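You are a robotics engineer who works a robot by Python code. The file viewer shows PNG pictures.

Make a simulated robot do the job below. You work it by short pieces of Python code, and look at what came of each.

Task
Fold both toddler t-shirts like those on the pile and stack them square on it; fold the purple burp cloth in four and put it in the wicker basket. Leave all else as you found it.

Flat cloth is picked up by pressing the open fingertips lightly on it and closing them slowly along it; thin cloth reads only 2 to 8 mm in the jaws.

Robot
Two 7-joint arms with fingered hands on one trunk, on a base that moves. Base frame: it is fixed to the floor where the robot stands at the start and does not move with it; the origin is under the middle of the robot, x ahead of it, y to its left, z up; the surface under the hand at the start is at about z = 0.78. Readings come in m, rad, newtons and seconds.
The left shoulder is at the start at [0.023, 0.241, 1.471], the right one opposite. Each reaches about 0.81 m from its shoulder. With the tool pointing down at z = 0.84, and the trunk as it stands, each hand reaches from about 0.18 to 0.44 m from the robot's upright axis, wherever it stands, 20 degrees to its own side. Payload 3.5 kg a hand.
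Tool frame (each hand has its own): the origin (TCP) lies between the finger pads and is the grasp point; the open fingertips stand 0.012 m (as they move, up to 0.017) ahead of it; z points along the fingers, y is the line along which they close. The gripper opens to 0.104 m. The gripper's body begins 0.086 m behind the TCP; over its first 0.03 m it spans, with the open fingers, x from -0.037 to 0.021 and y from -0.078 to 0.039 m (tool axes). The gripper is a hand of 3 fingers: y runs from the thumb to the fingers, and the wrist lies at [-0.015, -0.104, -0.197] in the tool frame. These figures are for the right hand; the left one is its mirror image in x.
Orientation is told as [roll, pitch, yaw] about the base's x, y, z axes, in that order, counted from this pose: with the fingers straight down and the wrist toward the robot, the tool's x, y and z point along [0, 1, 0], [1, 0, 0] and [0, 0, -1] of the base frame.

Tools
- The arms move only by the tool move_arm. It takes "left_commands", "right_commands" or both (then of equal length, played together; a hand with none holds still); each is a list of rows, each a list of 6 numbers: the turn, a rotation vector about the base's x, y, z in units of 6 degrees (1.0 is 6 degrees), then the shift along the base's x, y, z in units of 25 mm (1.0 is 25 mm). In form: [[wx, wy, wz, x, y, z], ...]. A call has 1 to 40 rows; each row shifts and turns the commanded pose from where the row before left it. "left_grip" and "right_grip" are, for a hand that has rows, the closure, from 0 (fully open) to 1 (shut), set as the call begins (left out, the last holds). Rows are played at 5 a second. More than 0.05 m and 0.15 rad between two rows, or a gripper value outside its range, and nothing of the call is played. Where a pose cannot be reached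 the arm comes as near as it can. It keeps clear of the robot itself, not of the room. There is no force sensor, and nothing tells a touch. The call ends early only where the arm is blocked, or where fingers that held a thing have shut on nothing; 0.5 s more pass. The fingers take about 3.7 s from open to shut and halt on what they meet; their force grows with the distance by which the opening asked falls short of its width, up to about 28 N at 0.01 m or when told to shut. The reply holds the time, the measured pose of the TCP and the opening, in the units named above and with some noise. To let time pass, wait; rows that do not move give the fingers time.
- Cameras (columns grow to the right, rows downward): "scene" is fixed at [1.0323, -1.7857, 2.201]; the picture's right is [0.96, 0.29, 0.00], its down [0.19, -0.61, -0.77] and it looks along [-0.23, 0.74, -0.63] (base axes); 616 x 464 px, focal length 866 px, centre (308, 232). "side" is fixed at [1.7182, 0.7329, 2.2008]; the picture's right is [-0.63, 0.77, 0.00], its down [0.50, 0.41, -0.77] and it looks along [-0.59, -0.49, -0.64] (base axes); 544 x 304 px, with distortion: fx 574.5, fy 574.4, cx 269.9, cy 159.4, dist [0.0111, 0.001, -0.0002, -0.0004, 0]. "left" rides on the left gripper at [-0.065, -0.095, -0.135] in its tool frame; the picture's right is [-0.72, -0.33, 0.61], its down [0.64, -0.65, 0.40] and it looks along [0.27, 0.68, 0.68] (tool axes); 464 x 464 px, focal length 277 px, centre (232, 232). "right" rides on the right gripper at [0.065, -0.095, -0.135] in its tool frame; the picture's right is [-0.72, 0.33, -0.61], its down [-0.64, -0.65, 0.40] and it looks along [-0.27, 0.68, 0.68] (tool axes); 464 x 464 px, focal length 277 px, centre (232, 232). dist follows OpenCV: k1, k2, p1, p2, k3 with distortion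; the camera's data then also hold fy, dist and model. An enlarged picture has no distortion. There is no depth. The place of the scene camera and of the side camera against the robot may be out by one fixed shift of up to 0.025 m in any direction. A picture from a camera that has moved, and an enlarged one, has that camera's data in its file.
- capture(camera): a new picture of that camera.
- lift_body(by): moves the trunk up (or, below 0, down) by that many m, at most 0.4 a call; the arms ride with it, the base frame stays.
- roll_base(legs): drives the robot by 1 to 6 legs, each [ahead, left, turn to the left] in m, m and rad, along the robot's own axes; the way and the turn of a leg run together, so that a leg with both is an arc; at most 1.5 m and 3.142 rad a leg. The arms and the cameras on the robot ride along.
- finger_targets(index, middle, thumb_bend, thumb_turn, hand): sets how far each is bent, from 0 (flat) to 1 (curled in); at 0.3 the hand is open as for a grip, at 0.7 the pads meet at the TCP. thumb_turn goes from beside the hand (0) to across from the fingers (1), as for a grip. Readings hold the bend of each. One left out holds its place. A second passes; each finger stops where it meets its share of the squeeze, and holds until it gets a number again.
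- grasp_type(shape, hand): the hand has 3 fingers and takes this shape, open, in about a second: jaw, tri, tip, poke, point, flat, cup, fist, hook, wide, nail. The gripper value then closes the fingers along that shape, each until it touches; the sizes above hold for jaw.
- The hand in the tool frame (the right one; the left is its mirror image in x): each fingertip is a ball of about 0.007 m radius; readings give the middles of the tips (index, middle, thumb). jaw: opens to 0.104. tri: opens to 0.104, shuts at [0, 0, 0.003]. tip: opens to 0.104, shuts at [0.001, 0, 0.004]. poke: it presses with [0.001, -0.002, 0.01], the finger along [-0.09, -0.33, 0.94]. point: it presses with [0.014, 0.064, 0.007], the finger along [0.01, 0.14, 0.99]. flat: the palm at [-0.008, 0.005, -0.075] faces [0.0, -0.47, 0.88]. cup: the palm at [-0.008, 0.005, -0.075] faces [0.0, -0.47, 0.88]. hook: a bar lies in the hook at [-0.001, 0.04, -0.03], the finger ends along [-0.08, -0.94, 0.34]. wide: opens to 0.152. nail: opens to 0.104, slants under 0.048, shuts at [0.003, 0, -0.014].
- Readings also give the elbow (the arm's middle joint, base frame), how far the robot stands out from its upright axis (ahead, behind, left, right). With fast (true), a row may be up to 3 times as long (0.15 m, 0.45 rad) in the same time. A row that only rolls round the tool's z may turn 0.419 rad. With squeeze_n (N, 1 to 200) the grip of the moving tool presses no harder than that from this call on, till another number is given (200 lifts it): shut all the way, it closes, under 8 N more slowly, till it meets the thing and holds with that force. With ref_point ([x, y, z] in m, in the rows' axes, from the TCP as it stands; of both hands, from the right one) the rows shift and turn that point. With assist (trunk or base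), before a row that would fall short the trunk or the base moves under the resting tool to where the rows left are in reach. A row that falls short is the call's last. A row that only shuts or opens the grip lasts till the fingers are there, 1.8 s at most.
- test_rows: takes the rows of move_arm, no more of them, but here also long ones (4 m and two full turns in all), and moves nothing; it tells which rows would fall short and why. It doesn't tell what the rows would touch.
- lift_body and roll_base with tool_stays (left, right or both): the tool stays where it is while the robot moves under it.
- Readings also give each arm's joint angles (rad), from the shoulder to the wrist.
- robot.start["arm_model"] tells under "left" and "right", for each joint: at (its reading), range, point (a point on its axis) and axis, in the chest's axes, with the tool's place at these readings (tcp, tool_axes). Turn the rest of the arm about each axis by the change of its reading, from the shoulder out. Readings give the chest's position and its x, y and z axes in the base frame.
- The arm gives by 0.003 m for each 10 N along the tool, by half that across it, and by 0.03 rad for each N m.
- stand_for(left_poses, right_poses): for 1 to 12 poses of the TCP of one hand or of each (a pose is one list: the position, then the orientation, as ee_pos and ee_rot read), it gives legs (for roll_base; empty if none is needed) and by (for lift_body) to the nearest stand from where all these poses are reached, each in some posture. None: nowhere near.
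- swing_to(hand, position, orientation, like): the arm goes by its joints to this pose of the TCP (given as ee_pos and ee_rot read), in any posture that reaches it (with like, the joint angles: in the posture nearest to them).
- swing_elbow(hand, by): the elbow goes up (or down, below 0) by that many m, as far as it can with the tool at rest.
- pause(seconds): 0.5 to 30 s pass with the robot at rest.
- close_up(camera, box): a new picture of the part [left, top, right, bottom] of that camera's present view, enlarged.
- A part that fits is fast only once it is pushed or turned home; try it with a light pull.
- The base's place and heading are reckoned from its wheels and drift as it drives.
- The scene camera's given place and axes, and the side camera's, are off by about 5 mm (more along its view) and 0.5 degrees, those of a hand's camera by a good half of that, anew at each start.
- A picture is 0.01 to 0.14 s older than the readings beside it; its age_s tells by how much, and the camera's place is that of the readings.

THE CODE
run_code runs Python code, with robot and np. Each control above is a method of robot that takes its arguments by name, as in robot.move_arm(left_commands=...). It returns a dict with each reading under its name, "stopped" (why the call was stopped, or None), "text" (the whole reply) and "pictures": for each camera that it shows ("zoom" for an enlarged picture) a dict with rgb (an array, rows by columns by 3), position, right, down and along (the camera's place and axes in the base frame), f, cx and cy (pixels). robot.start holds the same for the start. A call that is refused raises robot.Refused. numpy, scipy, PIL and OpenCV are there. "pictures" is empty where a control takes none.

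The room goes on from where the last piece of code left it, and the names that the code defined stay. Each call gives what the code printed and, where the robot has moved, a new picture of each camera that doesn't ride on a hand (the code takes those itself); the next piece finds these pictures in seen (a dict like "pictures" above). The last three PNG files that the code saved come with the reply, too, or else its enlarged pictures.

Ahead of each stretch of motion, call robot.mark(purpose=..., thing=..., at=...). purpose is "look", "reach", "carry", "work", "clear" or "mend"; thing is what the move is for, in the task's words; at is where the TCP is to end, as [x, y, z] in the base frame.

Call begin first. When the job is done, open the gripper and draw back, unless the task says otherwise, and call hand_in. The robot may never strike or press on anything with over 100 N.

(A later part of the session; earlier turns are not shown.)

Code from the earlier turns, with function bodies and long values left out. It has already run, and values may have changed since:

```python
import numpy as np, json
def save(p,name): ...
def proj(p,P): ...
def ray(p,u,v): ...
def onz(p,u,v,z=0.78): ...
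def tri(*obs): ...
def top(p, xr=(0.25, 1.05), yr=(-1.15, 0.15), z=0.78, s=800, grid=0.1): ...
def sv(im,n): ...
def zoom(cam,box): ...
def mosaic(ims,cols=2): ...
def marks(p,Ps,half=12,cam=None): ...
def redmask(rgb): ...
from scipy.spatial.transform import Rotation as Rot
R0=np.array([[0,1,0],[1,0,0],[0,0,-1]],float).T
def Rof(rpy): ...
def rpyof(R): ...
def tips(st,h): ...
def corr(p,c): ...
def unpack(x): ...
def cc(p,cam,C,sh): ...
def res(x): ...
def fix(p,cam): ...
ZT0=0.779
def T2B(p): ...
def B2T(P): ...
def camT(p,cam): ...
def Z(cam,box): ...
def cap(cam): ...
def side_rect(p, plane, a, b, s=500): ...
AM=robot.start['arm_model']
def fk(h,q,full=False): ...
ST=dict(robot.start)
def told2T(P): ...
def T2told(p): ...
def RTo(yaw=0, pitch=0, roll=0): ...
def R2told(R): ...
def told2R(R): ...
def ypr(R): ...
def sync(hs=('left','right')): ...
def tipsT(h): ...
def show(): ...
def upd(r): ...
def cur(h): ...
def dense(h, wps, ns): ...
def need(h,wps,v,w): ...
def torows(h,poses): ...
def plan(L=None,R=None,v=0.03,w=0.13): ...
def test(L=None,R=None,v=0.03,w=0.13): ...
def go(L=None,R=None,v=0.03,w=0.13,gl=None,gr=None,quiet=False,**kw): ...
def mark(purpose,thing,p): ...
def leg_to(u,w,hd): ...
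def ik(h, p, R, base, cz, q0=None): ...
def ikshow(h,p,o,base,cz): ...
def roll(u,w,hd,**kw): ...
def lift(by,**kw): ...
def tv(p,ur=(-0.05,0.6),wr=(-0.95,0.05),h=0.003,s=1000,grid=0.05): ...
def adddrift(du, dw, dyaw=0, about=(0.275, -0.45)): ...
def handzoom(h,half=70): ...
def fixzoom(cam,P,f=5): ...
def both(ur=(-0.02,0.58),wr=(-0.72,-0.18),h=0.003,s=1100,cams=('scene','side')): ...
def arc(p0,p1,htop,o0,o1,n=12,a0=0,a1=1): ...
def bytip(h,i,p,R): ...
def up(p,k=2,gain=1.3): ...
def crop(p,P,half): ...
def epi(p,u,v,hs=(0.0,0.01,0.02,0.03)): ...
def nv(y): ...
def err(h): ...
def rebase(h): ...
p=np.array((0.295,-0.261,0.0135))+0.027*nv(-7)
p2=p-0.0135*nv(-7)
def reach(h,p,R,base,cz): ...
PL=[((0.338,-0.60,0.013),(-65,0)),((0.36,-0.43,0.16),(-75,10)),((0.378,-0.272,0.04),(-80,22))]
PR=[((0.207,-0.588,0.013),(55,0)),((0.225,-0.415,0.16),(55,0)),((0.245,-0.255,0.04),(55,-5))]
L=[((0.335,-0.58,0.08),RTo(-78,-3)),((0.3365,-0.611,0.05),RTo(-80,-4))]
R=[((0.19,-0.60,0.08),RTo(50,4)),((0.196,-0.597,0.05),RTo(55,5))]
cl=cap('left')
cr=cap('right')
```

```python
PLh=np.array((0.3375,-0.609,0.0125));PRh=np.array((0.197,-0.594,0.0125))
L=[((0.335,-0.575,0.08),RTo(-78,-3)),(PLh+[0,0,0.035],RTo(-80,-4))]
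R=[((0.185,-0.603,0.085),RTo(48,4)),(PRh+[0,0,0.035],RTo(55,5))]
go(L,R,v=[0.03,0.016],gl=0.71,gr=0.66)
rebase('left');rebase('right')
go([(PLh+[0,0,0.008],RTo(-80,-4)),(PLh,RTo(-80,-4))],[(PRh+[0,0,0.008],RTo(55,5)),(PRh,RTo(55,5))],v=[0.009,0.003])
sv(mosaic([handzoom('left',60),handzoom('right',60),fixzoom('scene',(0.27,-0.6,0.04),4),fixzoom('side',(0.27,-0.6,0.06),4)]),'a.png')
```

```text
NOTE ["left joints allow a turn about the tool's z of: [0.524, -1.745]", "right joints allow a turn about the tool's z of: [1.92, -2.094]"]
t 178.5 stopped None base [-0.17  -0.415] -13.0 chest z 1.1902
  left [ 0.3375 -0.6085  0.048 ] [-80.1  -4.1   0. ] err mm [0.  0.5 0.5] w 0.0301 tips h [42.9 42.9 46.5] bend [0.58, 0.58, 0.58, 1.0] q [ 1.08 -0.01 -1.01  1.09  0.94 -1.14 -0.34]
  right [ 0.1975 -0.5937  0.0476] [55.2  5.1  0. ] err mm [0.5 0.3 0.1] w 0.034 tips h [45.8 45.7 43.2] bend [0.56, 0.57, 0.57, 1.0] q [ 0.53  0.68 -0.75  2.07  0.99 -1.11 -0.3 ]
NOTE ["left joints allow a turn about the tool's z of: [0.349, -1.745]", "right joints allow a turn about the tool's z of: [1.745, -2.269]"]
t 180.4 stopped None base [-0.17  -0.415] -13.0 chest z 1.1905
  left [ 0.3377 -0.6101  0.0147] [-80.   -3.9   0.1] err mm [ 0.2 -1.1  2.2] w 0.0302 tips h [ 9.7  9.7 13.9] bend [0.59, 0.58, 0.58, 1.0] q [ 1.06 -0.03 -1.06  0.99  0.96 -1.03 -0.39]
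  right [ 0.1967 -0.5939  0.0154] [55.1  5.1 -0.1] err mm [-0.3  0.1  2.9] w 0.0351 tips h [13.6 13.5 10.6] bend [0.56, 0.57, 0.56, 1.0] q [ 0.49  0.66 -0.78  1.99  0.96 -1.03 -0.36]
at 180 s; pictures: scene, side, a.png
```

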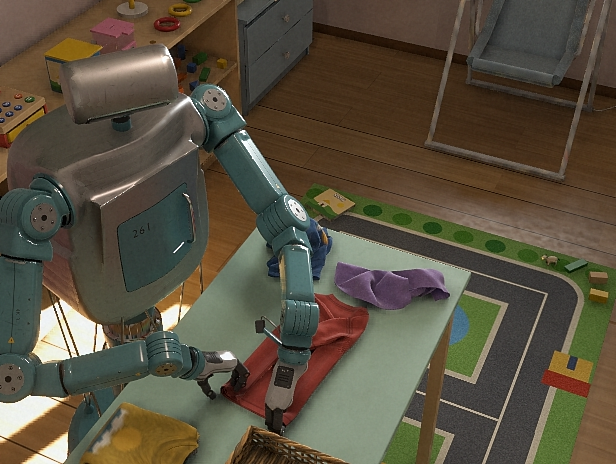

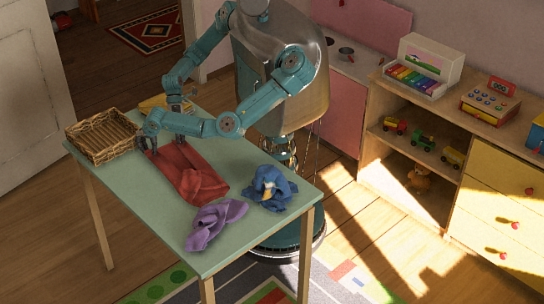

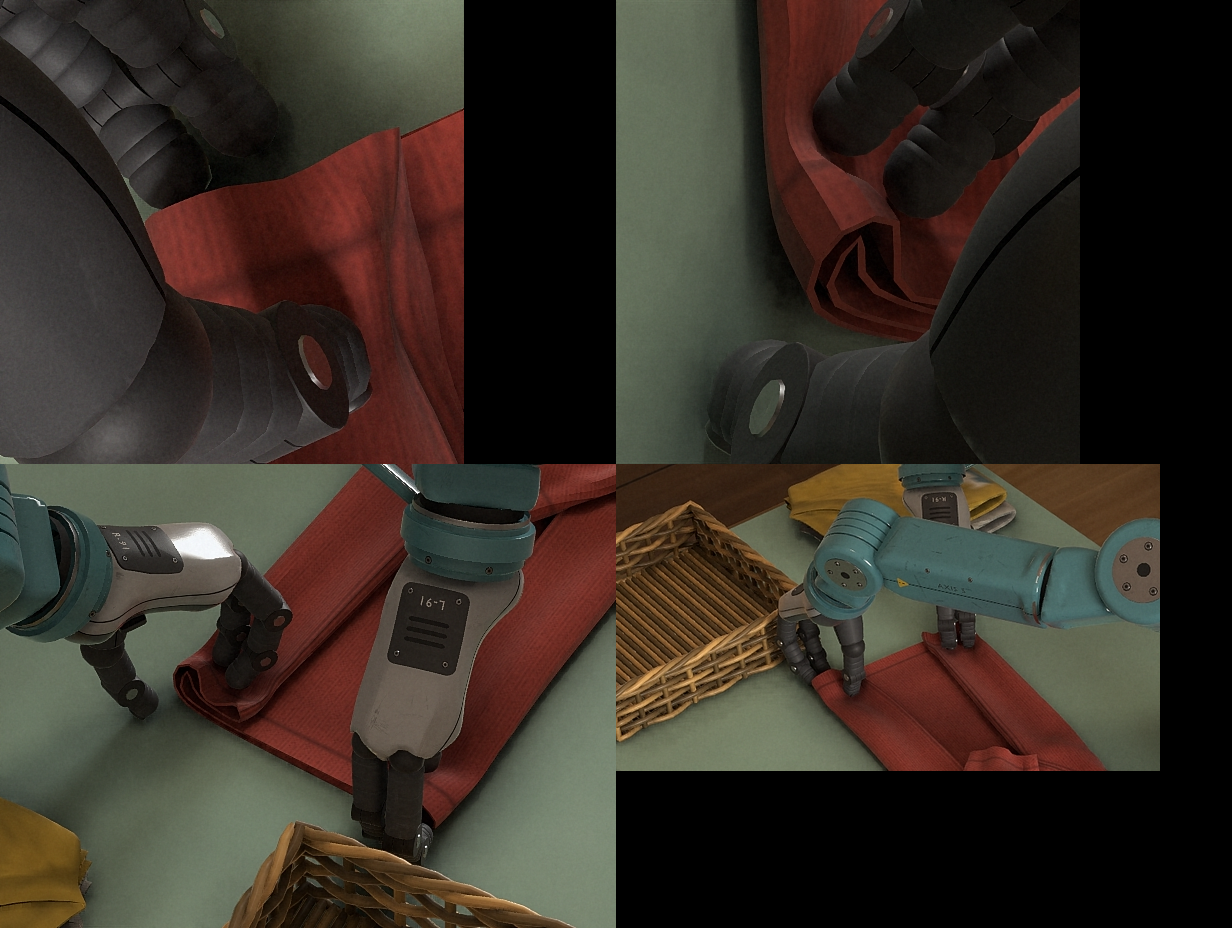

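```python
pl=PLh-0.012*nv(-80)+[0,0,0.0008];pr=PRh+0.014*nv(55)+[0,0,0.001]
mark('work','red t-shirt',pl)
go([(pl,RTo(-80,-4))]*4,[(pr,RTo(55,5))]*4,v=0.0026,gl=1,gr=1)
print(ST['left_fingertips'],ST['right_fingertips'])
a=handzoom('left',60);b=handzoom('right',60)
go([(pl+[0.001,0.005,0.035],RTo(-80,-4))],[(pr+[0,0.005,0.035],RTo(55,5))],v=0.008)
sv(mosaic([a,b,fixzoom('scene',(0.27,-0.58,0.04),4),cap('right')]),'a.png')
```

```text
NOTE ["left joints allow a turn about the tool's z of: [0.524, -1.745]", "right joints allow a turn about the tool's z of: [1.745, -2.094]"]
t 182.7 stopped None base [-0.17  -0.415] -13.1 chest z 1.1903
  left [ 0.3349 -0.5984  0.015 ] [-80.1  -4.    0.1] err mm [-0.5 -1.2  1.7] w 0.0 tips h [11.  13.  12.9] bend [0.7, 0.72, 0.67, 1.0] q [ 1.04  0.02 -1.06  1.07  0.96 -1.05 -0.37]
  right [ 0.2055 -0.5828  0.0156] [55.1  5.1 -0.2] err mm [ 0.5 -0.3  2.1] w 0.0 tips h [12.6 12.5 11.3] bend [0.71, 0.71, 0.7, 1.0] q [ 0.51  0.62 -0.79  1.97  0.94 -1.04 -0.35]
[[-0.0055, 0.002, 0.0039], [0.013, 0.0001, 0.002], [-0.0005, -0.0113, 0.0029]] [[0.0071, -0.001, 0.0029], [-0.0069, 0.0025, 0.0034], [-0.0007, -0.0105, 0.0034]]
NOTE ["left joints allow a turn about the tool's z of: [0.698, -1.92]", "right joints allow a turn about the tool's z of: [1.92, -2.094]"]
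t 184.2 stopped None base [-0.17  -0.415] -13.1 chest z 1.1903
  left [ 0.3366 -0.592   0.0477] [-80.   -4.1   0. ] err mm [ 0.2  0.2 -0.6] w 0.0 tips h [43.2 45.3 45.6] bend [0.7, 0.72, 0.68, 1.0] q [ 1.07  0.06 -1.04  1.17  0.96 -1.14 -0.31]
  right [ 0.2049 -0.5777  0.0481] [55.1  5.   0. ] err mm [-0.2 -0.1 -0.4] w 0.0 tips h [45.1 44.9 43.8] bend [0.71, 0.71, 0.7, 1.0] q [ 0.56  0.62 -0.78  2.05  0.95 -1.13 -0.27]
at 184 s; pictures: scene, side, a.png
```

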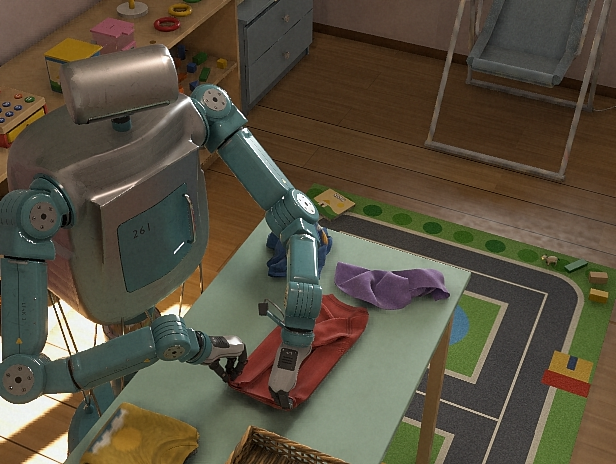

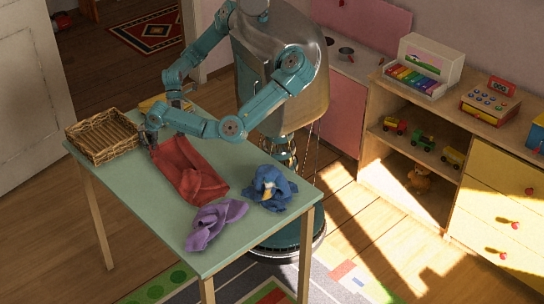

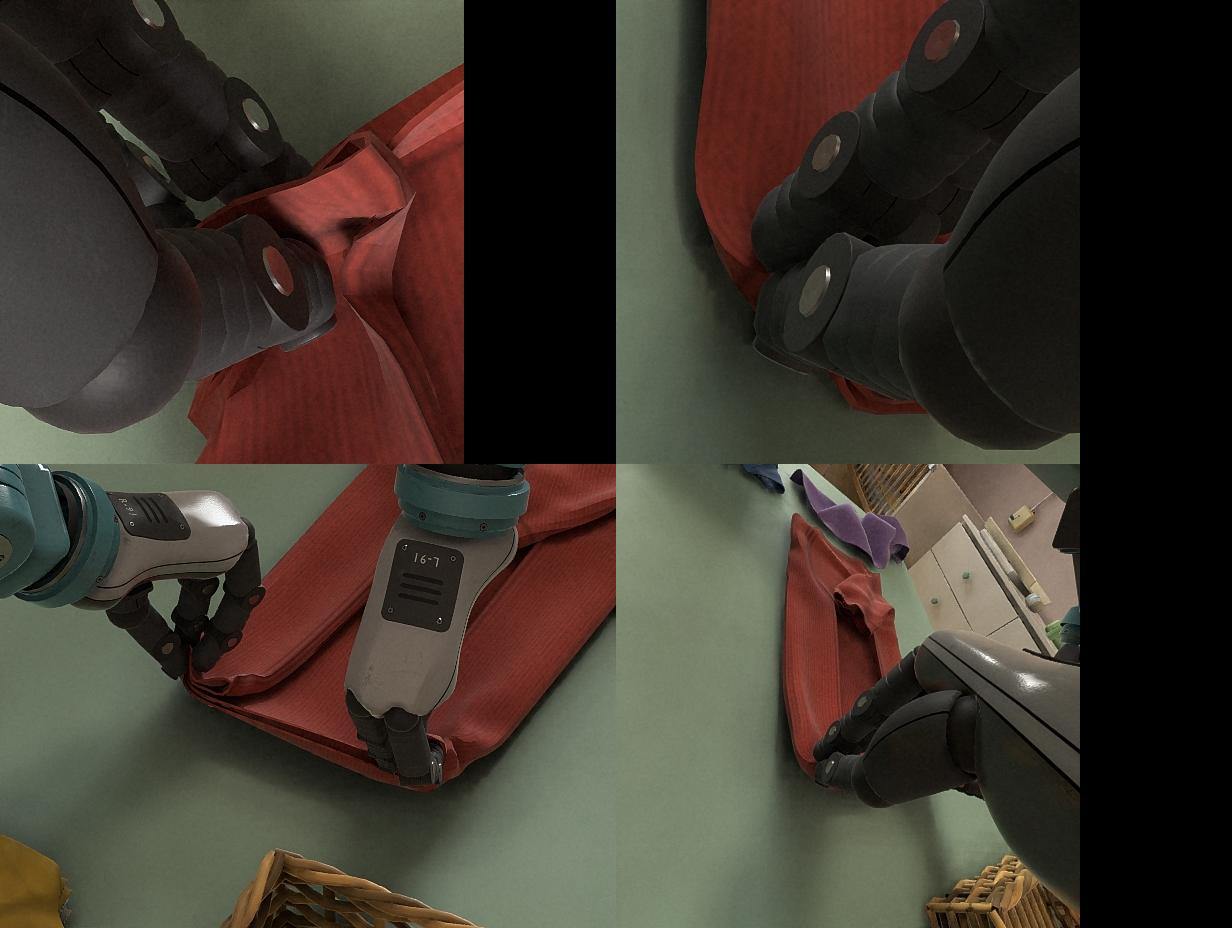

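```python
mark('work','red t-shirt',(0.375,-0.272,0.045))
L=[((0.34,-0.562,0.09),RTo(-82,-2)),((0.346,-0.505,0.132),RTo(-84,3)),((0.355,-0.435,0.148),RTo(-86,9)),((0.363,-0.365,0.135),RTo(-88,15))]
R=[((0.202,-0.546,0.09),RTo(57,3)),((0.207,-0.489,0.132),RTo(59,0)),((0.216,-0.419,0.148),RTo(61,-4)),((0.224,-0.349,0.135),RTo(63,-8))]
L2=[((0.37,-0.31,0.098),RTo(-90,20)),((0.374,-0.278,0.052),RTo(-92,24))]
R2=[((0.231,-0.294,0.098),RTo(64,-12)),((0.235,-0.262,0.052),RTo(65,-15))]
t=test(L+L2,R+R2,v=0.02)
if 'every row' in t['text']:
    go(L,R,v=0.018)
    sv(mosaic([cap('left'),cap('right'),fixzoom('scene',(0.29,-0.38,0.06),3),fixzoom('side',(0.29,-0.38,0.07),4)]),'a.png')
```

```text
TEST 22 right hand would fall short: row 22 (row 22: joint 2 at its end (1 is at the shoulder); short by 0.012 m and 0.017 rad; no clear posture reaches the last pose from here; it does with the base 0.071 m ahead and 0.071 to the left; it does with the tool turned by [0.436, -0.279, 0.0] rad about the base axes; with assist the robot looks for a place from which the rows are in reach)
left fingertips at the last pose, as now bent (base frame): [[0.726, -0.395, 0.828], [0.745, -0.394, 0.827], [0.735, -0.384, 0.823]]
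right fingertips at the last pose, as now bent (base frame): [[0.591, -0.355, 0.829], [0.604, -0.361, 0.828], [0.593, -0.367, 0.83]]
at 184 s; pictures: scene, side
```

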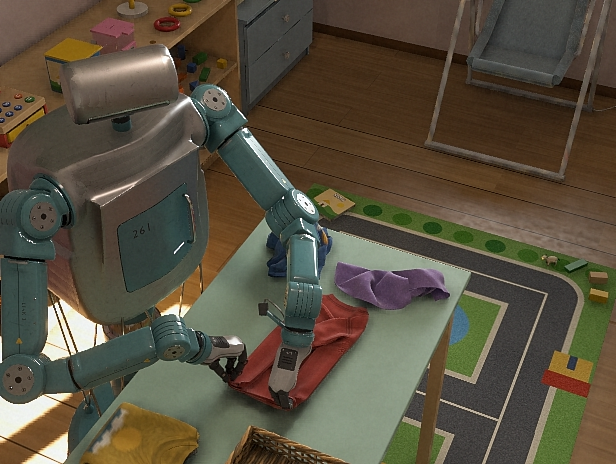

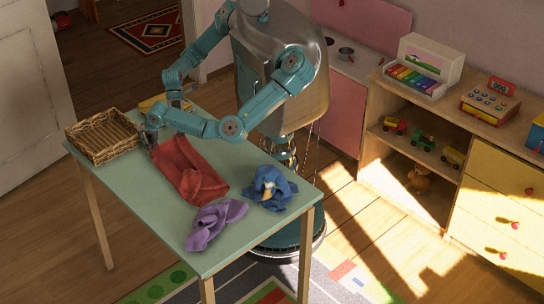

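```python
R=[((0.202,-0.546,0.09),RTo(56,3)),((0.207,-0.489,0.132),RTo(57,1)),((0.216,-0.419,0.148),RTo(58,-1)),((0.224,-0.349,0.135),RTo(58,-3))]
R2=[((0.231,-0.294,0.098),RTo(58,-4)),((0.235,-0.262,0.052),RTo(58,-5))]
t=test(L+L2+[((0.376,-0.265,0.04),RTo(-92,24))],R+R2+[((0.237,-0.25,0.04),RTo(58,-4))],v=0.02)
if 'every row' in t['text']:
    go(L,R,v=0.018)
    sv(mosaic([cap('left'),cap('right'),fixzoom('scene',(0.29,-0.38,0.06),3),fixzoom('side',(0.29,-0.38,0.07),4)]),'a.png')
```

```text
TEST 23 every row is in reach
left fingertips at the last pose, as now bent (base frame): [[0.73, -0.382, 0.816], [0.749, -0.381, 0.815], [0.739, -0.371, 0.811]]
right fingertips at the last pose, as now bent (base frame): [[0.595, -0.343, 0.816], [0.608, -0.349, 0.816], [0.596, -0.355, 0.816]]
NOTE ["left joints allow a turn about the tool's z of: [2.443, -2.094]", "right joints allow a turn about the tool's z of: [1.222, -1.396]"]
t 187.9 stopped None base [-0.17  -0.415] -13.1 chest z 1.1904
  left [ 0.3628 -0.365   0.1345] [-88.2  15.    0.1] err mm [-0.2 -0.  -0.5] w 0.0 tips h [131.2 131.5 128.8] bend [0.7, 0.72, 0.68, 1.0] q [ 0.82  0.74 -0.6   1.64  1.61 -1.2  -0.85]
  right [ 0.2236 -0.349   0.1352] [57.8 -2.7  0.2] err mm [-0.4 -0.   0.2] w 0.0 tips h [132.4 131.7 132.3] bend [0.71, 0.71, 0.7, 1.0] q [ 1.02 -0.07 -1.14  1.74  0.74 -1.46  0.21]
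at 188 s; pictures: scene, side, a.png
```

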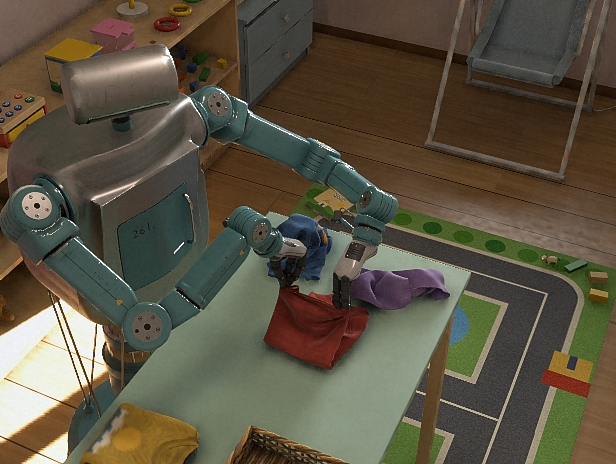

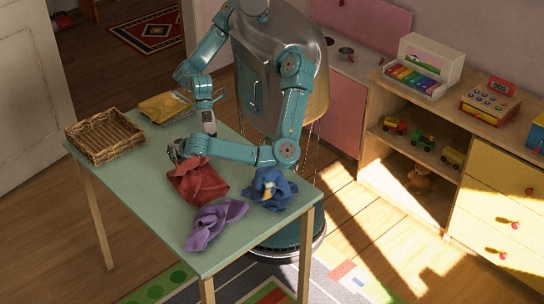

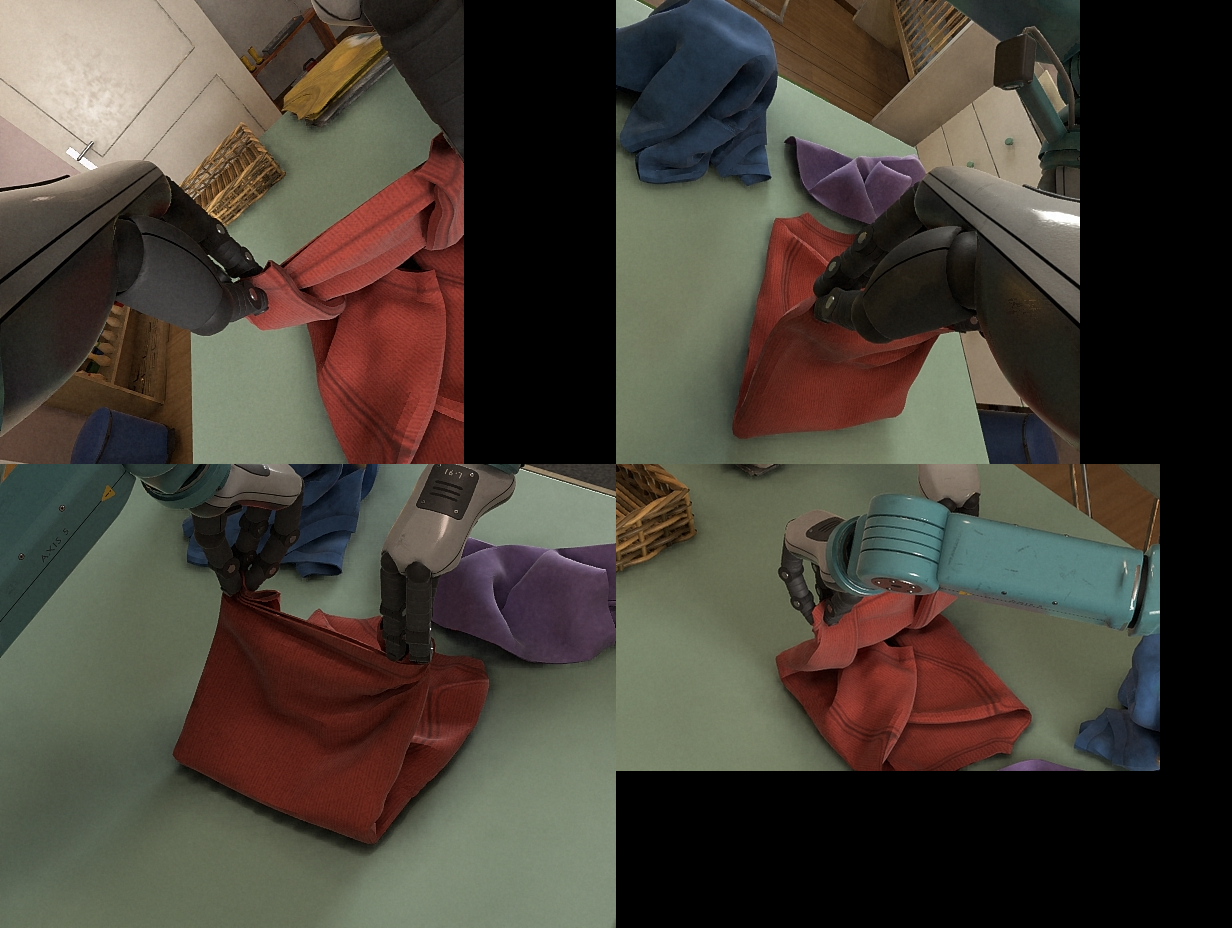

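```python
go(L2,R2,v=0.016)
sv(mosaic([cap('left'),cap('right'),fixzoom('scene',(0.30,-0.33,0.03),4),fixzoom('side',(0.30,-0.33,0.03),5)]),'a.png')
sv(both((0.15,0.45),(-0.5,-0.18),0.015,1800),'b.png')
```

```text
NOTE ["left joints allow a turn about the tool's z of: [1.745, -0.873]", "right joints allow a turn about the tool's z of: [0.524, -0.524]"]
t 190.5 stopped None base [-0.17  -0.415] -13.1 chest z 1.1903
  left [ 0.3729 -0.278   0.0518] [-92.   23.9   0.1] err mm [-1.1  0.  -0.2] w 0.0 tips h [48.7 48.6 45.2] bend [0.7, 0.72, 0.68, 1.0] q [ 0.64  0.74 -0.45  1.25  1.89 -1.31 -1.46]
  right [ 0.2346 -0.2618  0.0521] [57.9 -5.  -0. ] err mm [-0.4  0.2  0.1] w 0.0 tips h [49.3 48.5 49.6] bend [0.71, 0.71, 0.7, 1.0] q [ 1.21 -0.3  -1.57  1.24  0.88 -1.03  0.36]
at 193 s; pictures: scene, side, a.png, b.png
```

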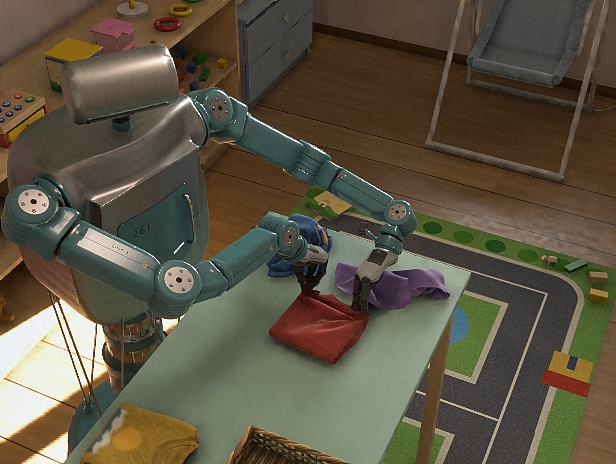

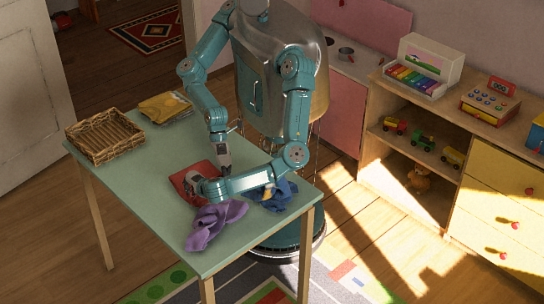

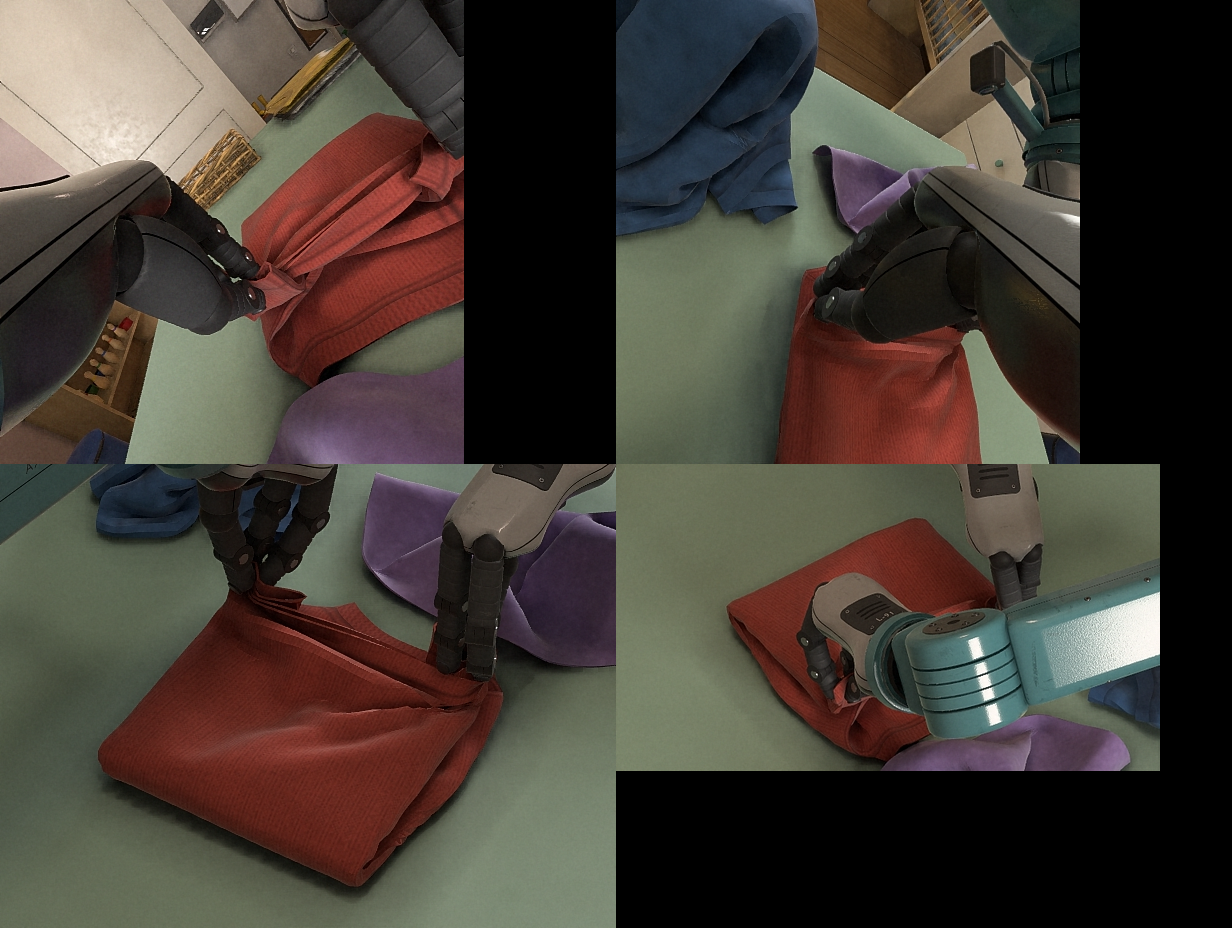

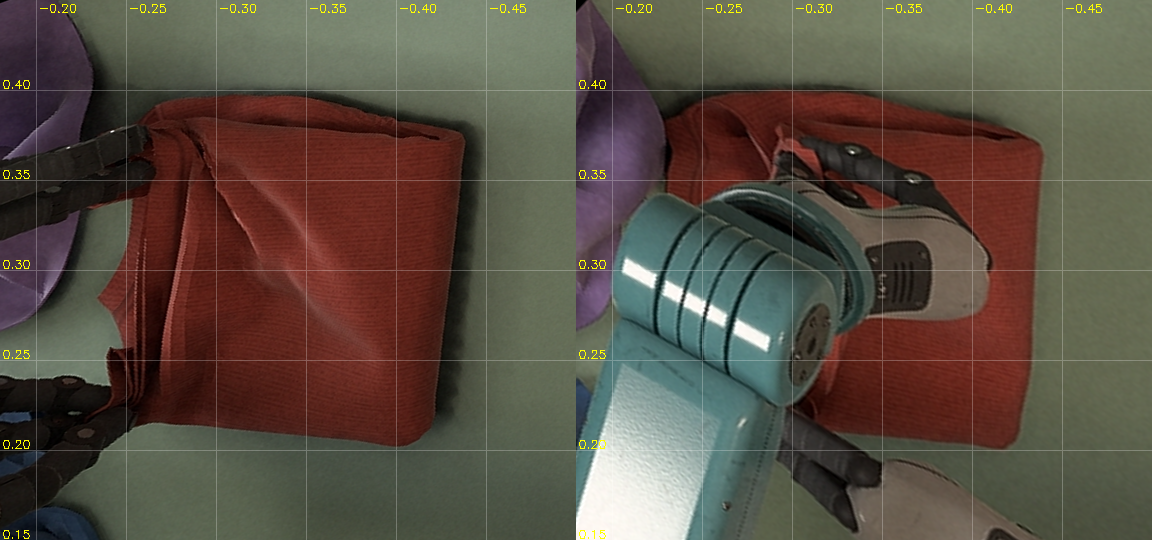

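```python
L=[((0.381,-0.264,0.044),RTo(-92,24))];R=[((0.237,-0.249,0.042),RTo(58,-3))]
go(L,R,v=0.006,quiet=True)
mark('clear','red t-shirt',(0.375,-0.26,0.11))
L=[((0.381,-0.262,0.048),RTo(-92,23)),((0.381,-0.258,0.053),RTo(-92,21)),((0.378,-0.245,0.08),RTo(-92,14)),((0.37,-0.26,0.115),RTo(-92,6))]
R=[((0.237,-0.249,0.045),RTo(58,-2)),((0.237,-0.248,0.049),RTo(57,-1)),((0.233,-0.248,0.078),RTo(52,2)),((0.215,-0.275,0.115),RTo(40,4))]
t=test(L,R,v=0.01)
go(L,R,v=[0.002,0.002,0.01,0.015],gl=0.76,gr=0.76)
sv(mosaic([cap('left'),cap('right'),fixzoom('scene',(0.30,-0.33,0.03),4),fixzoom('side',(0.30,-0.33,0.03),5)]),'a.png')
sv(both((0.15,0.45),(-0.5,-0.18),0.015,1800),'b.png')
```

```text
NOTE ["left joints allow a turn about the tool's z of: [1.571, -0.873]", "right joints allow a turn about the tool's z of: [0.524, -0.524]"]
TEST 11 every row is in reach
left fingertips at the last pose, as now bent (base frame): [[0.725, -0.375, 0.89], [0.744, -0.374, 0.89], [0.734, -0.366, 0.889]]
right fingertips at the last pose, as now bent (base frame): [[0.572, -0.362, 0.891], [0.582, -0.373, 0.891], [0.569, -0.374, 0.889]]
NOTE ["left joints allow a turn about the tool's z of: [2.269, -2.269]", "right joints allow a turn about the tool's z of: [0.698, -1.571]"]
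t 197.2 stopped None base [-0.17  -0.415] -13.0 chest z 1.1896
  left [ 0.3699 -0.2594  0.1143] [-91.9   5.8   0.2] err mm [-0.1  0.6 -0.7] w 0.0224 tips h [111.7 112.3 109.9] bend [0.6, 0.61, 0.61, 1.0] q [ 0.8   0.88 -0.55  1.55  1.67 -1.38 -1.05]
  right [ 0.2149 -0.2765  0.115 ] [40.   4.1  0.2] err mm [-0.1 -1.5  0. ] w 0.0244 tips h [113.  112.8 111.6] bend [0.6, 0.6, 0.61, 1.0] q [ 1.2  -0.19 -1.52  1.67  0.52 -1.29  0.9 ]
at 197 s; pictures: scene, side, a.png, b.png
```

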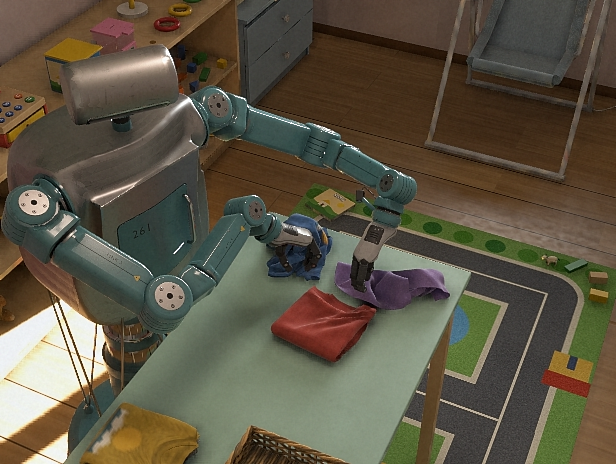

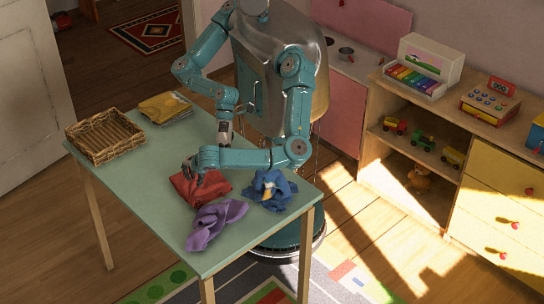

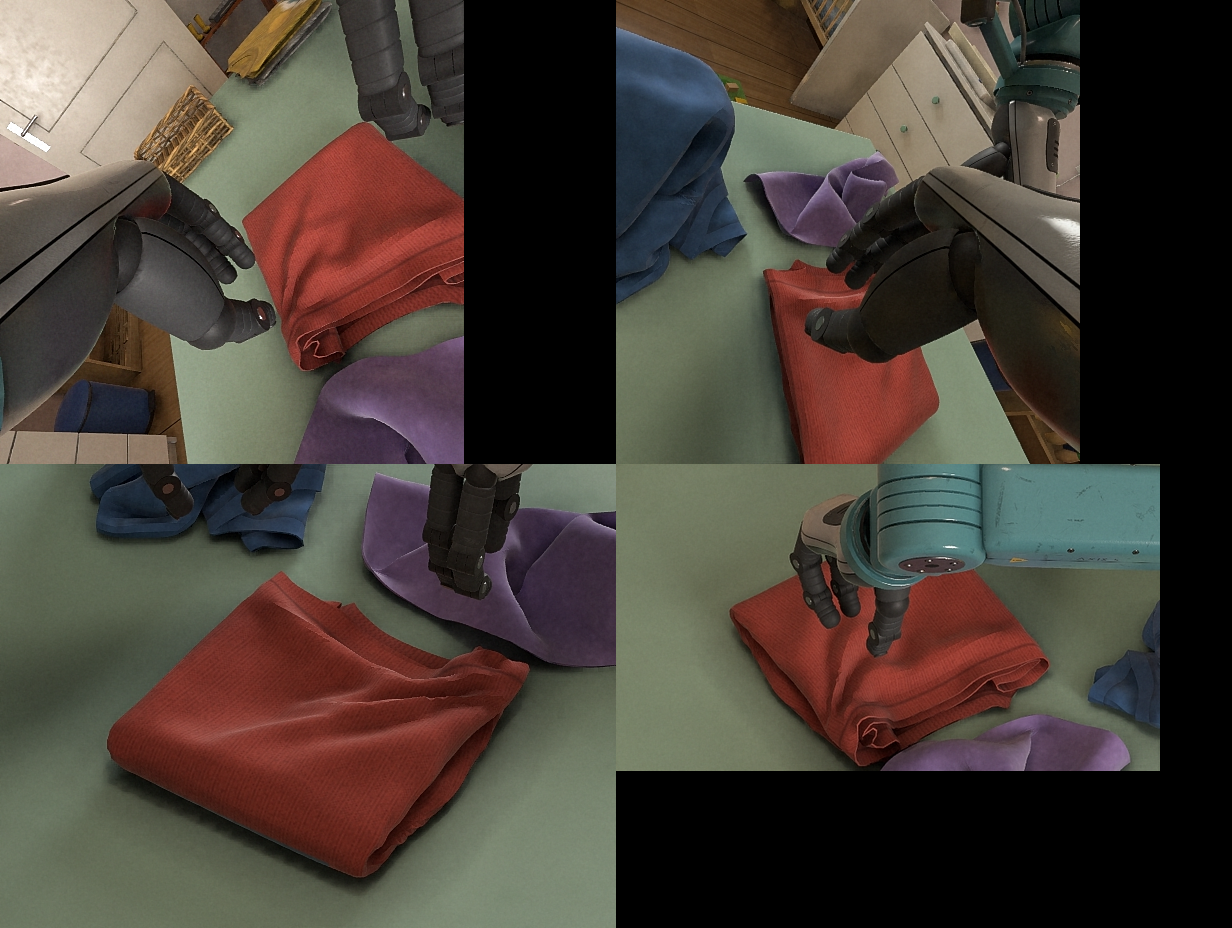

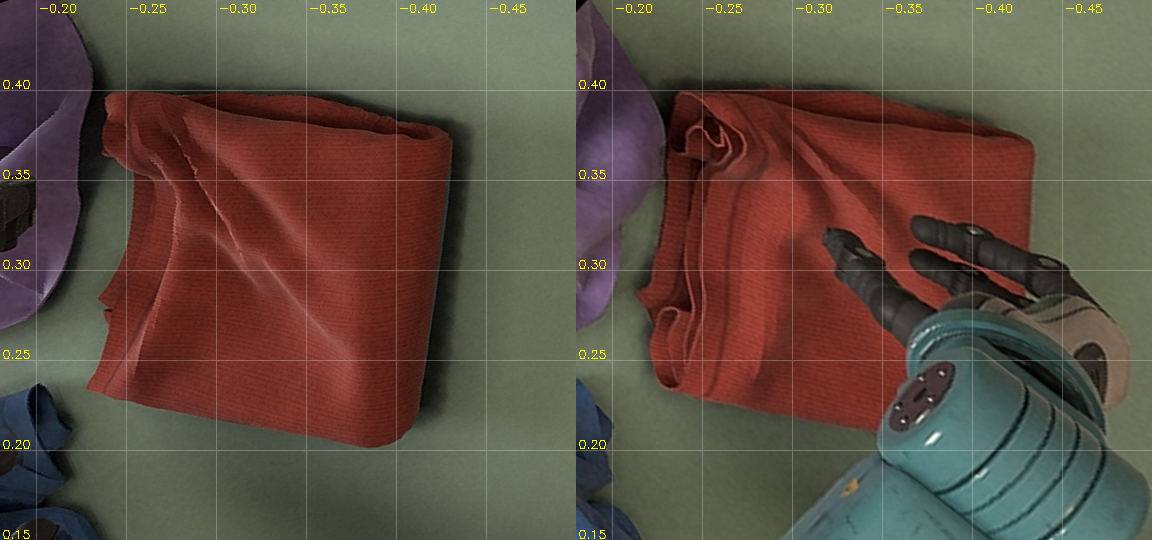

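```python
def Ry(d): return Rot.from_euler('y',d,degrees=True).as_matrix()
def pair(c,yaw,pitch,sp,offL=(-8,0,-8),offR=(8,0,25),roll=0):
    F=RTo(yaw,pitch,roll)@R0.T; c=np.array(c,float)
    return (c+F@[0,sp/2,0],F@RTo(*offL)),(c-F@[0,sp/2,0],F@RTo(*offR))
def pairs(lst,**kw):
    out=[pair(*x,**kw) for x in lst]; return [o[0] for o in out],[o[1] for o in out]
ax=np.array([0.122,0.993,0]); E=np.array([0.290,-0.4175,0])
Cg=E+0.0165*ax+[0,0,0.0215]
L,R=pairs([(Cg+[0,0,0.075]-0.0*ax,-97,-17,0.115),(Cg,-97,-17,0.115),(Cg+0.06*ax+[0,0,0.1],-97,0,0.115)])
for x in L+R: print(x[0].round(3),ypr(x[1]).round(0))
Lp=[((0.36,-0.36,0.115),RTo(-100,-8,-4))]; Rp=[((0.20,-0.36,0.12),RTo(-20,-5,12))]
t=test(Lp+L,Rp+R,v=0.03)
sv(mosaic([up(crop(fixzoom('scene',(0.29,-0.41,0.02),5),(0.29,-0.41,0.02),230),1.3),Z('right',[120,300,330,464])]),'a.png')
```

```text
[ 0.349 -0.408  0.096] [-105.  -17.  -10.]
[ 0.349 -0.408  0.022] [-105.  -17.  -10.]
[ 0.356 -0.349  0.122] [-105.   -0.   -8.]
[ 0.235 -0.394  0.096] [-89. -17.  27.]
[ 0.235 -0.394  0.022] [-89. -17.  27.]
[ 0.242 -0.335  0.122] [-89.  -0.  25.]
TEST 26 right hand would fall short: row 18, 19, 25, 26 (row 18: joint 6, 7 at its end (1 is at the shoulder); short by 0.005 m and 0.122 rad; no clear posture reaches the last pose from here; it does with the base 0.0 m ahead and 0.1 to the left; it does with the tool turned by [0.471, -0.052, 0.227] rad about the base axes; with assist the robot looks for a place from which the rows are in reach)
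left fingertips at the last pose, as now bent (base frame): [[0.692, -0.474, 0.896], [0.708, -0.481, 0.894], [0.714, -0.44, 0.897]]
right fingertips at the last pose, as now bent (base frame): [[0.599, -0.452, 0.9], [0.584, -0.45, 0.893], [0.598, -0.412, 0.898]]
at 197 s; pictures: scene, side, a.png
```

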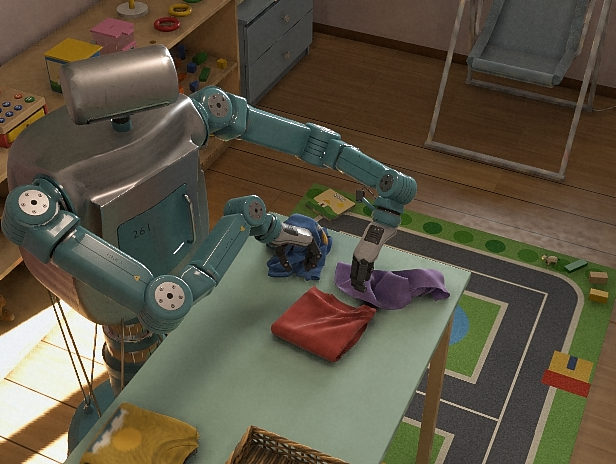

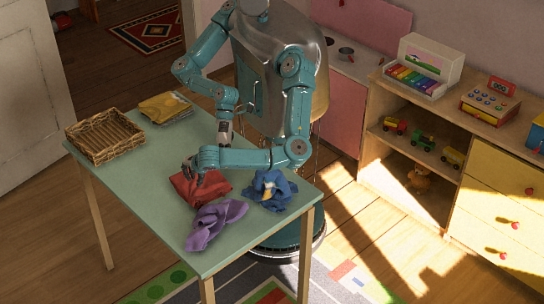

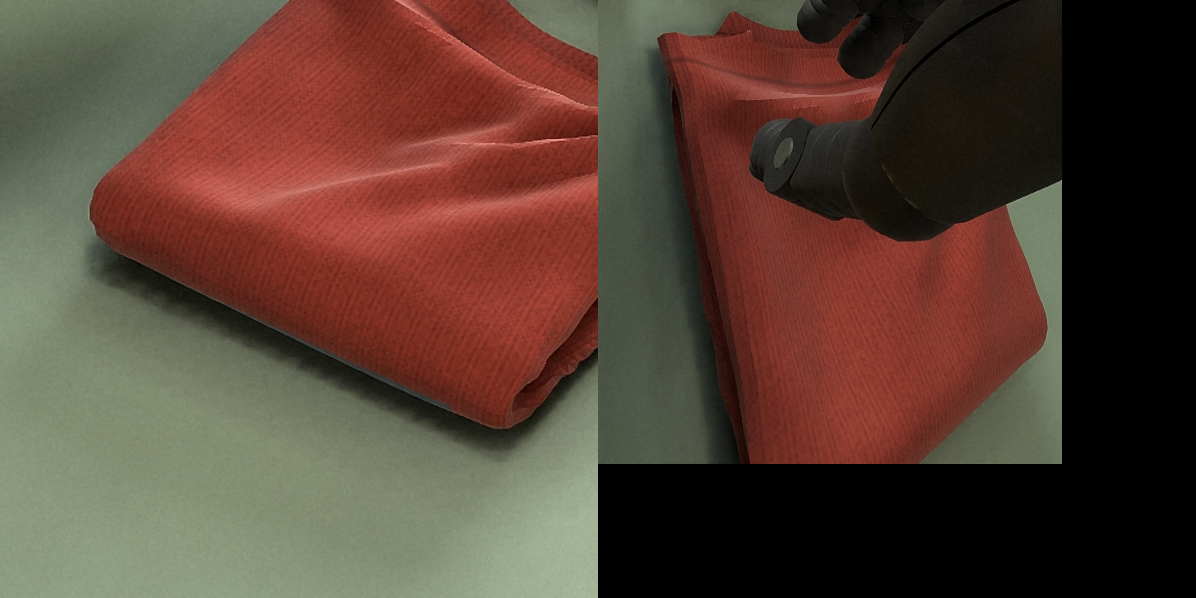

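```python
def ikbest(h,p,R,base,cz,seeds=None):
    seeds=seeds or [np.array([0.8,0.2,-0.8,1.5,0,-1.3,0.5]),np.array([1.0,0.2,-1.0,1.4,-0.6,-1.5,2.3]),np.array([0.6,0.7,-0.6,1.6,1.3,-1.2,-0.9])]
    best=None
    for s in seeds:
        q,e,er,pts=ik(h,p,R,base,cz,s); rg=np.array(AM[h]['range']); m=np.minimum(q-rg[:,0],rg[:,1]-q).min()
        sc_=(e+er*3>1,-m)
        if best is None or sc_<best[0]: best=(sc_,q,e,er,m,pts)
    return best[1:]
for b in[(-0.17,-0.415,-13),(-0.19,-0.32,-25),(-0.19,-0.27,-35),(-0.2,-0.22,-45),(-0.2,-0.3,-45)]:
  for cz in(1.19,1.26):
    o=[]
    for h,x in(('left',L[1]),('right',R[1]),('right',R[2])):
        q,e,er,m,_=ikbest(h,x[0],x[1],b,cz); o.append('%s e%.0f/%.0f m%.2f %s'%(h[0],e,er,m,q[3:].round(1)))
    print(b,cz,o)
a=Z('scene',[40,290,230,464]); b=Z('side',[215,100,345,290])
sv(mosaic([up(a,1.3,1.6),up(b,2,1.6)]),'a.png')
```

```text
(-0.17, -0.415, -13) 1.19 ['l e0/0 m0.38 [ 0.6  0.8 -1.6 -1.3]', 'r e0/0 m0.05 [ 1.3 -0.3 -1.8  2.5]', 'r e33/13 m0.05 [ 1.3  0.7 -2.   3. ]']
(-0.17, -0.415, -13) 1.26 ['l e6/2 m0.16 [ 0.2  1.1 -1.3 -1.4]', 'r e0/0 m0.05 [ 1.1 -0.3 -1.6  2.6]', 'r e36/12 m0.05 [ 1.2  0.3 -1.9  2.9]']
(-0.19, -0.32, -25) 1.19 ['l e0/0 m0.42 [ 0.5  0.7 -1.5 -1.2]', 'r e0/0 m0.11 [ 1.3 -0.3 -1.7  2.3]', 'r e23/7 m0.05 [ 1.3  0.5 -2.   2.8]']
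(-0.19, -0.32, -25) 1.26 ['l e9/3 m0.16 [ 0.2  1.  -1.2 -1.3]', 'r e0/0 m0.07 [ 1.1 -0.4 -1.5  2.4]', 'r e23/7 m0.05 [ 1.2  0.3 -1.8  2.7]']
(-0.19, -0.27, -35) 1.19 ['l e0/0 m0.44 [ 0.7  0.8 -1.6 -1. ]', 'r e0/0 m0.08 [ 1.3 -0.2 -1.6  2.2]', 'r e23/8 m0.05 [ 1.4  0.4 -1.9  2.6]']
(-0.19, -0.27, -35) 1.26 ['l e2/1 m0.16 [ 0.2  1.6 -1.2 -1.2]', 'r e0/0 m0.05 [ 1.  -0.3 -1.4  2.2]', 'r e24/8 m0.05 [ 1.2  0.2 -1.8  2.6]']
(-0.2, -0.22, -45) 1.19 ['l e0/0 m0.45 [ 0.8  0.8 -1.6 -0.9]', 'r e0/0 m0.05 [ 1.1  0.  -1.5  2.2]', 'r e29/9 m0.05 [ 1.4  0.4 -1.7  2.5]']
(-0.2, -0.22, -45) 1.26 ['l e0/0 m0.16 [ 0.2 -1.7  1.2  2. ]', 'r e3/1 m0.05 [ 0.8  0.3 -1.2  2.4]', 'r e30/9 m0.05 [ 1.2  0.1 -1.6  2.4]']
(-0.2, -0.3, -45) 1.19 ['l e0/0 m0.32 [ 1.2  0.9 -1.7 -0.9]', 'r e16/5 m0.05 [ 1.2  0.3 -1.4  2.5]', 'r e56/18 m0.05 [ 1.5  0.2 -1.7  2.5]']
(-0.2, -0.3, -45) 1.26 ['l e0/0 m0.71 [ 0.9 -1.9  1.3  2.2]', 'r e23/6 m0.05 [ 1.   0.2 -1.2  2.5]', 'r e55/17 m0.05 [ 1.3  0.  -1.6  2.4]']
at 197 s; pictures: none, as the robot has not moved
```

```python
GL=(np.array((0.349,-0.409,0.0215)),RTo(-100,-17,-4)); GR=(np.array((0.238,-0.402,0.0215)),RTo(-63,-17,10))
up_=lambda g,d:(g[0]+np.array(d,float),g[1])
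Lp=[((0.362,-0.38,0.115),RTo(-98,-10,-3)),up_(GL,(0,0,0.055)),GL]
Rp=[((0.215,-0.37,0.115),RTo(-35,-8,8)),up_(GR,(0,0,0.055)),GR]
Lc=[((0.35,-0.40,0.08),RTo(-98,-5,-6)),((0.362,-0.41,0.15),RTo(-88,8,-8))]
Rc=[((0.237,-0.392,0.08),RTo(-62,-5,14)),((0.252,-0.425,0.15),RTo(-56,8,18))]
L3,R3=pairs([((0.33,-0.45,0.22),-55,20,0.115),((0.36,-0.50,0.27),-13,35,0.115)],offL=(-12,0,-10),offR=(12,0,14))
t=test(Lp+Lc+L3,Rp+Rc+R3,v=0.04,w=0.14)
```

```text
TEST 30 every row is in reach
left fingertips at the last pose, as now bent (base frame): [[0.72, -0.573, 1.055], [0.73, -0.559, 1.055], [0.696, -0.548, 1.034]]
right fingertips at the last pose, as now bent (base frame): [[0.687, -0.661, 1.057], [0.686, -0.678, 1.055], [0.653, -0.663, 1.035]]
at 197 s; pictures: scene, side
```

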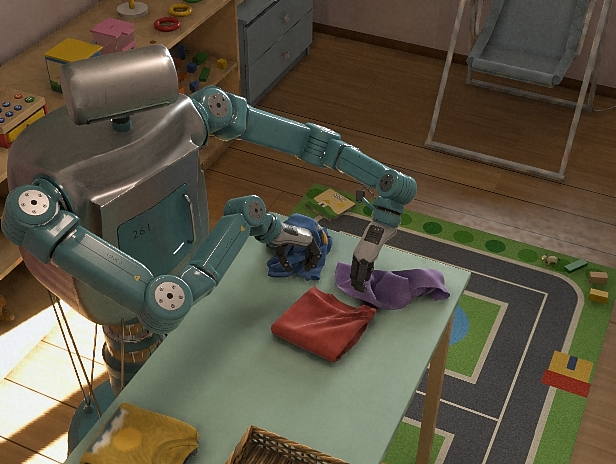

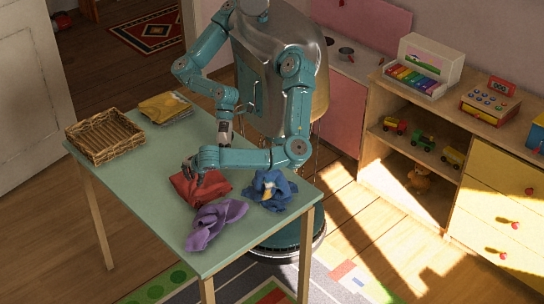

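```python
def spheres(h,p,R):
    s=1 if h=='right' else -1
    S=[((0.065,-0.095,-0.135),0.024),((0.045,-0.1,-0.165),0.012),((-0.015,-0.104,-0.197),0.05),((-0.012,-0.07,-0.152),0.042),((-0.008,-0.03,-0.11),0.035),((-0.006,0.01,-0.085),0.03),((-0.002,0.045,-0.03),0.02),((0,0.02,0),0.017),((0,-0.025,-0.02),0.012),((0,-0.045,-0.07),0.022)]
    return np.array([p+R@(np.array(c)*[s,1,1]) for c,r in S]),np.array([r for c,r in S])
def gap(L,R,v=0.02):
    D=plan(L,R,v); n=len(next(iter(D.values()))); out=[]
    for i in range(n):
        a=spheres('left',*(D['left'][i] if 'left' in D else cur('left'))); b=spheres('right',*(D['right'][i] if 'right' in D else cur('right')))
        G=np.linalg.norm(a[0][:,None]-b[0][None],axis=2)-a[1][:,None]-b[1][None]; k=np.unravel_index(G.argmin(),G.shape); out.append((G.min(),i,k))
    m=min(out); print('min gap %.3f at row %d of %d'%(m[0],m[1],n),[int(x) for x in m[2]]); return m[0]
g=gap(Lp+Lc+L3,Rp+Rc+R3)
if g>0.008:
    mark('reach','red t-shirt',GL[0])
    go(Lp[:2],Rp[:2],v=[0.025,0.015],gl=0.56,gr=0.56)
    rebase('left');rebase('right')
    go([up_(GL,(0,0,0.01)),GL],[up_(GR,(0,0,0.01)),GR],v=[0.01,0.004])
    sv(mosaic([cap('left'),cap('right'),fixzoom('scene',(0.29,-0.40,0.04),4),fixzoom('side',(0.29,-0.40,0.05),5)]),'a.png')
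```

```text
min gap 0.004 at row 15 of 37 [0, 0]
at 197 s; pictures: none, as the robot has not moved
```

```python
GL=(np.array((0.350,-0.409,0.0218)),RTo(-100,-16,-7)); GR=(np.array((0.237,-0.402,0.0228)),RTo(-63,-16,16))
Lp=[((0.364,-0.38,0.115),RTo(-98,-10,-6)),up_(GL,(0,0,0.055)),GL]
Rp=[((0.213,-0.37,0.115),RTo(-35,-8,12)),up_(GR,(0,0,0.055)),GR]
Lc=[((0.351,-0.40,0.08),RTo(-98,-5,-8)),((0.363,-0.41,0.15),RTo(-88,8,-9))]
Rc=[((0.236,-0.392,0.08),RTo(-62,-5,17)),((0.251,-0.425,0.15),RTo(-56,8,18))]
g=gap(Lp+Lc+L3,Rp+Rc+R3); t=test(Lp+Lc+L3,Rp+Rc+R3,v=0.04,w=0.14)
if g>0.008 and 'every row' in t['text']:
    mark('reach','red t-shirt',GL[0])
    go(Lp[:2],Rp[:2],v=[0.025,0.015],gl=0.56,gr=0.56)
    rebase('left');rebase('right')
    go([up_(GL,(0,0,0.01)),GL],[up_(GR,(0,0,0.01)),GR],v=[0.01,0.004])
    sv(mosaic([cap('left'),cap('right'),fixzoom('scene',(0.29,-0.40,0.04),4),fixzoom('side',(0.29,-0.40,0.05),5)]),'a.png')
```

```text
min gap 0.028 at row 16 of 37 [0, 0]
TEST 31 every row is in reach
left fingertips at the last pose, as now bent (base frame): [[0.719, -0.572, 1.055], [0.729, -0.559, 1.055], [0.695, -0.548, 1.034]]
right fingertips at the last pose, as now bent (base frame): [[0.687, -0.661, 1.057], [0.686, -0.678, 1.056], [0.653, -0.664, 1.035]]
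NOTE ["left joints allow a turn about the tool's z of: [0.873, -0.873]", "right joints allow a turn about the tool's z of: [0.524, -6.283]"]
t 200.9 stopped None base [-0.17  -0.415] -13.0 chest z 1.1898
  left [ 0.3489 -0.4089  0.0768] [-99.9 -15.9  -7. ] err mm [-1.1  0.1  0. ] w 0.0438 tips h [65.  63.3 81.9] bend [0.52, 0.52, 0.53, 1.0] q [ 1.11  0.4  -0.95  1.34  1.28 -1.56 -0.73]
  right [ 0.2362 -0.4028  0.0776] [-63.1 -16.1  16.3] err mm [-0.8 -0.8 -0.2] w 0.0424 tips h [67.  62.3 83.1] bend [0.52, 0.53, 0.54, 1.0] q [ 1.19 -0.1  -1.53  1.67  0.65 -1.89  2.64]
NOTE ["left joints allow a turn about the tool's z of: [0.698, -0.873]", "right joints allow a turn about the tool's z of: [0.873, -6.283]"]
t 202.9 stopped None base [-0.17  -0.415] -13.1 chest z 1.1907
  left [ 0.35   -0.4091  0.022 ] [-99.9 -15.8  -7. ] err mm [ 0.  -0.1  0.2] w 0.044 tips h [10.3  8.5 27.8] bend [0.52, 0.52, 0.53, 1.0] q [ 1.04  0.36 -0.98  1.22  1.23 -1.45 -0.82]
  right [ 0.2375 -0.4019  0.0234] [-62.9 -16.   16.1] err mm [0.5 0.1 0.6] w 0.0424 tips h [12.8  9.1 28.8] bend [0.52, 0.53, 0.54, 1.0] q [ 1.12 -0.1  -1.62  1.56  0.58 -1.76  2.63]
at 205 s; pictures: scene, side, a.png
```

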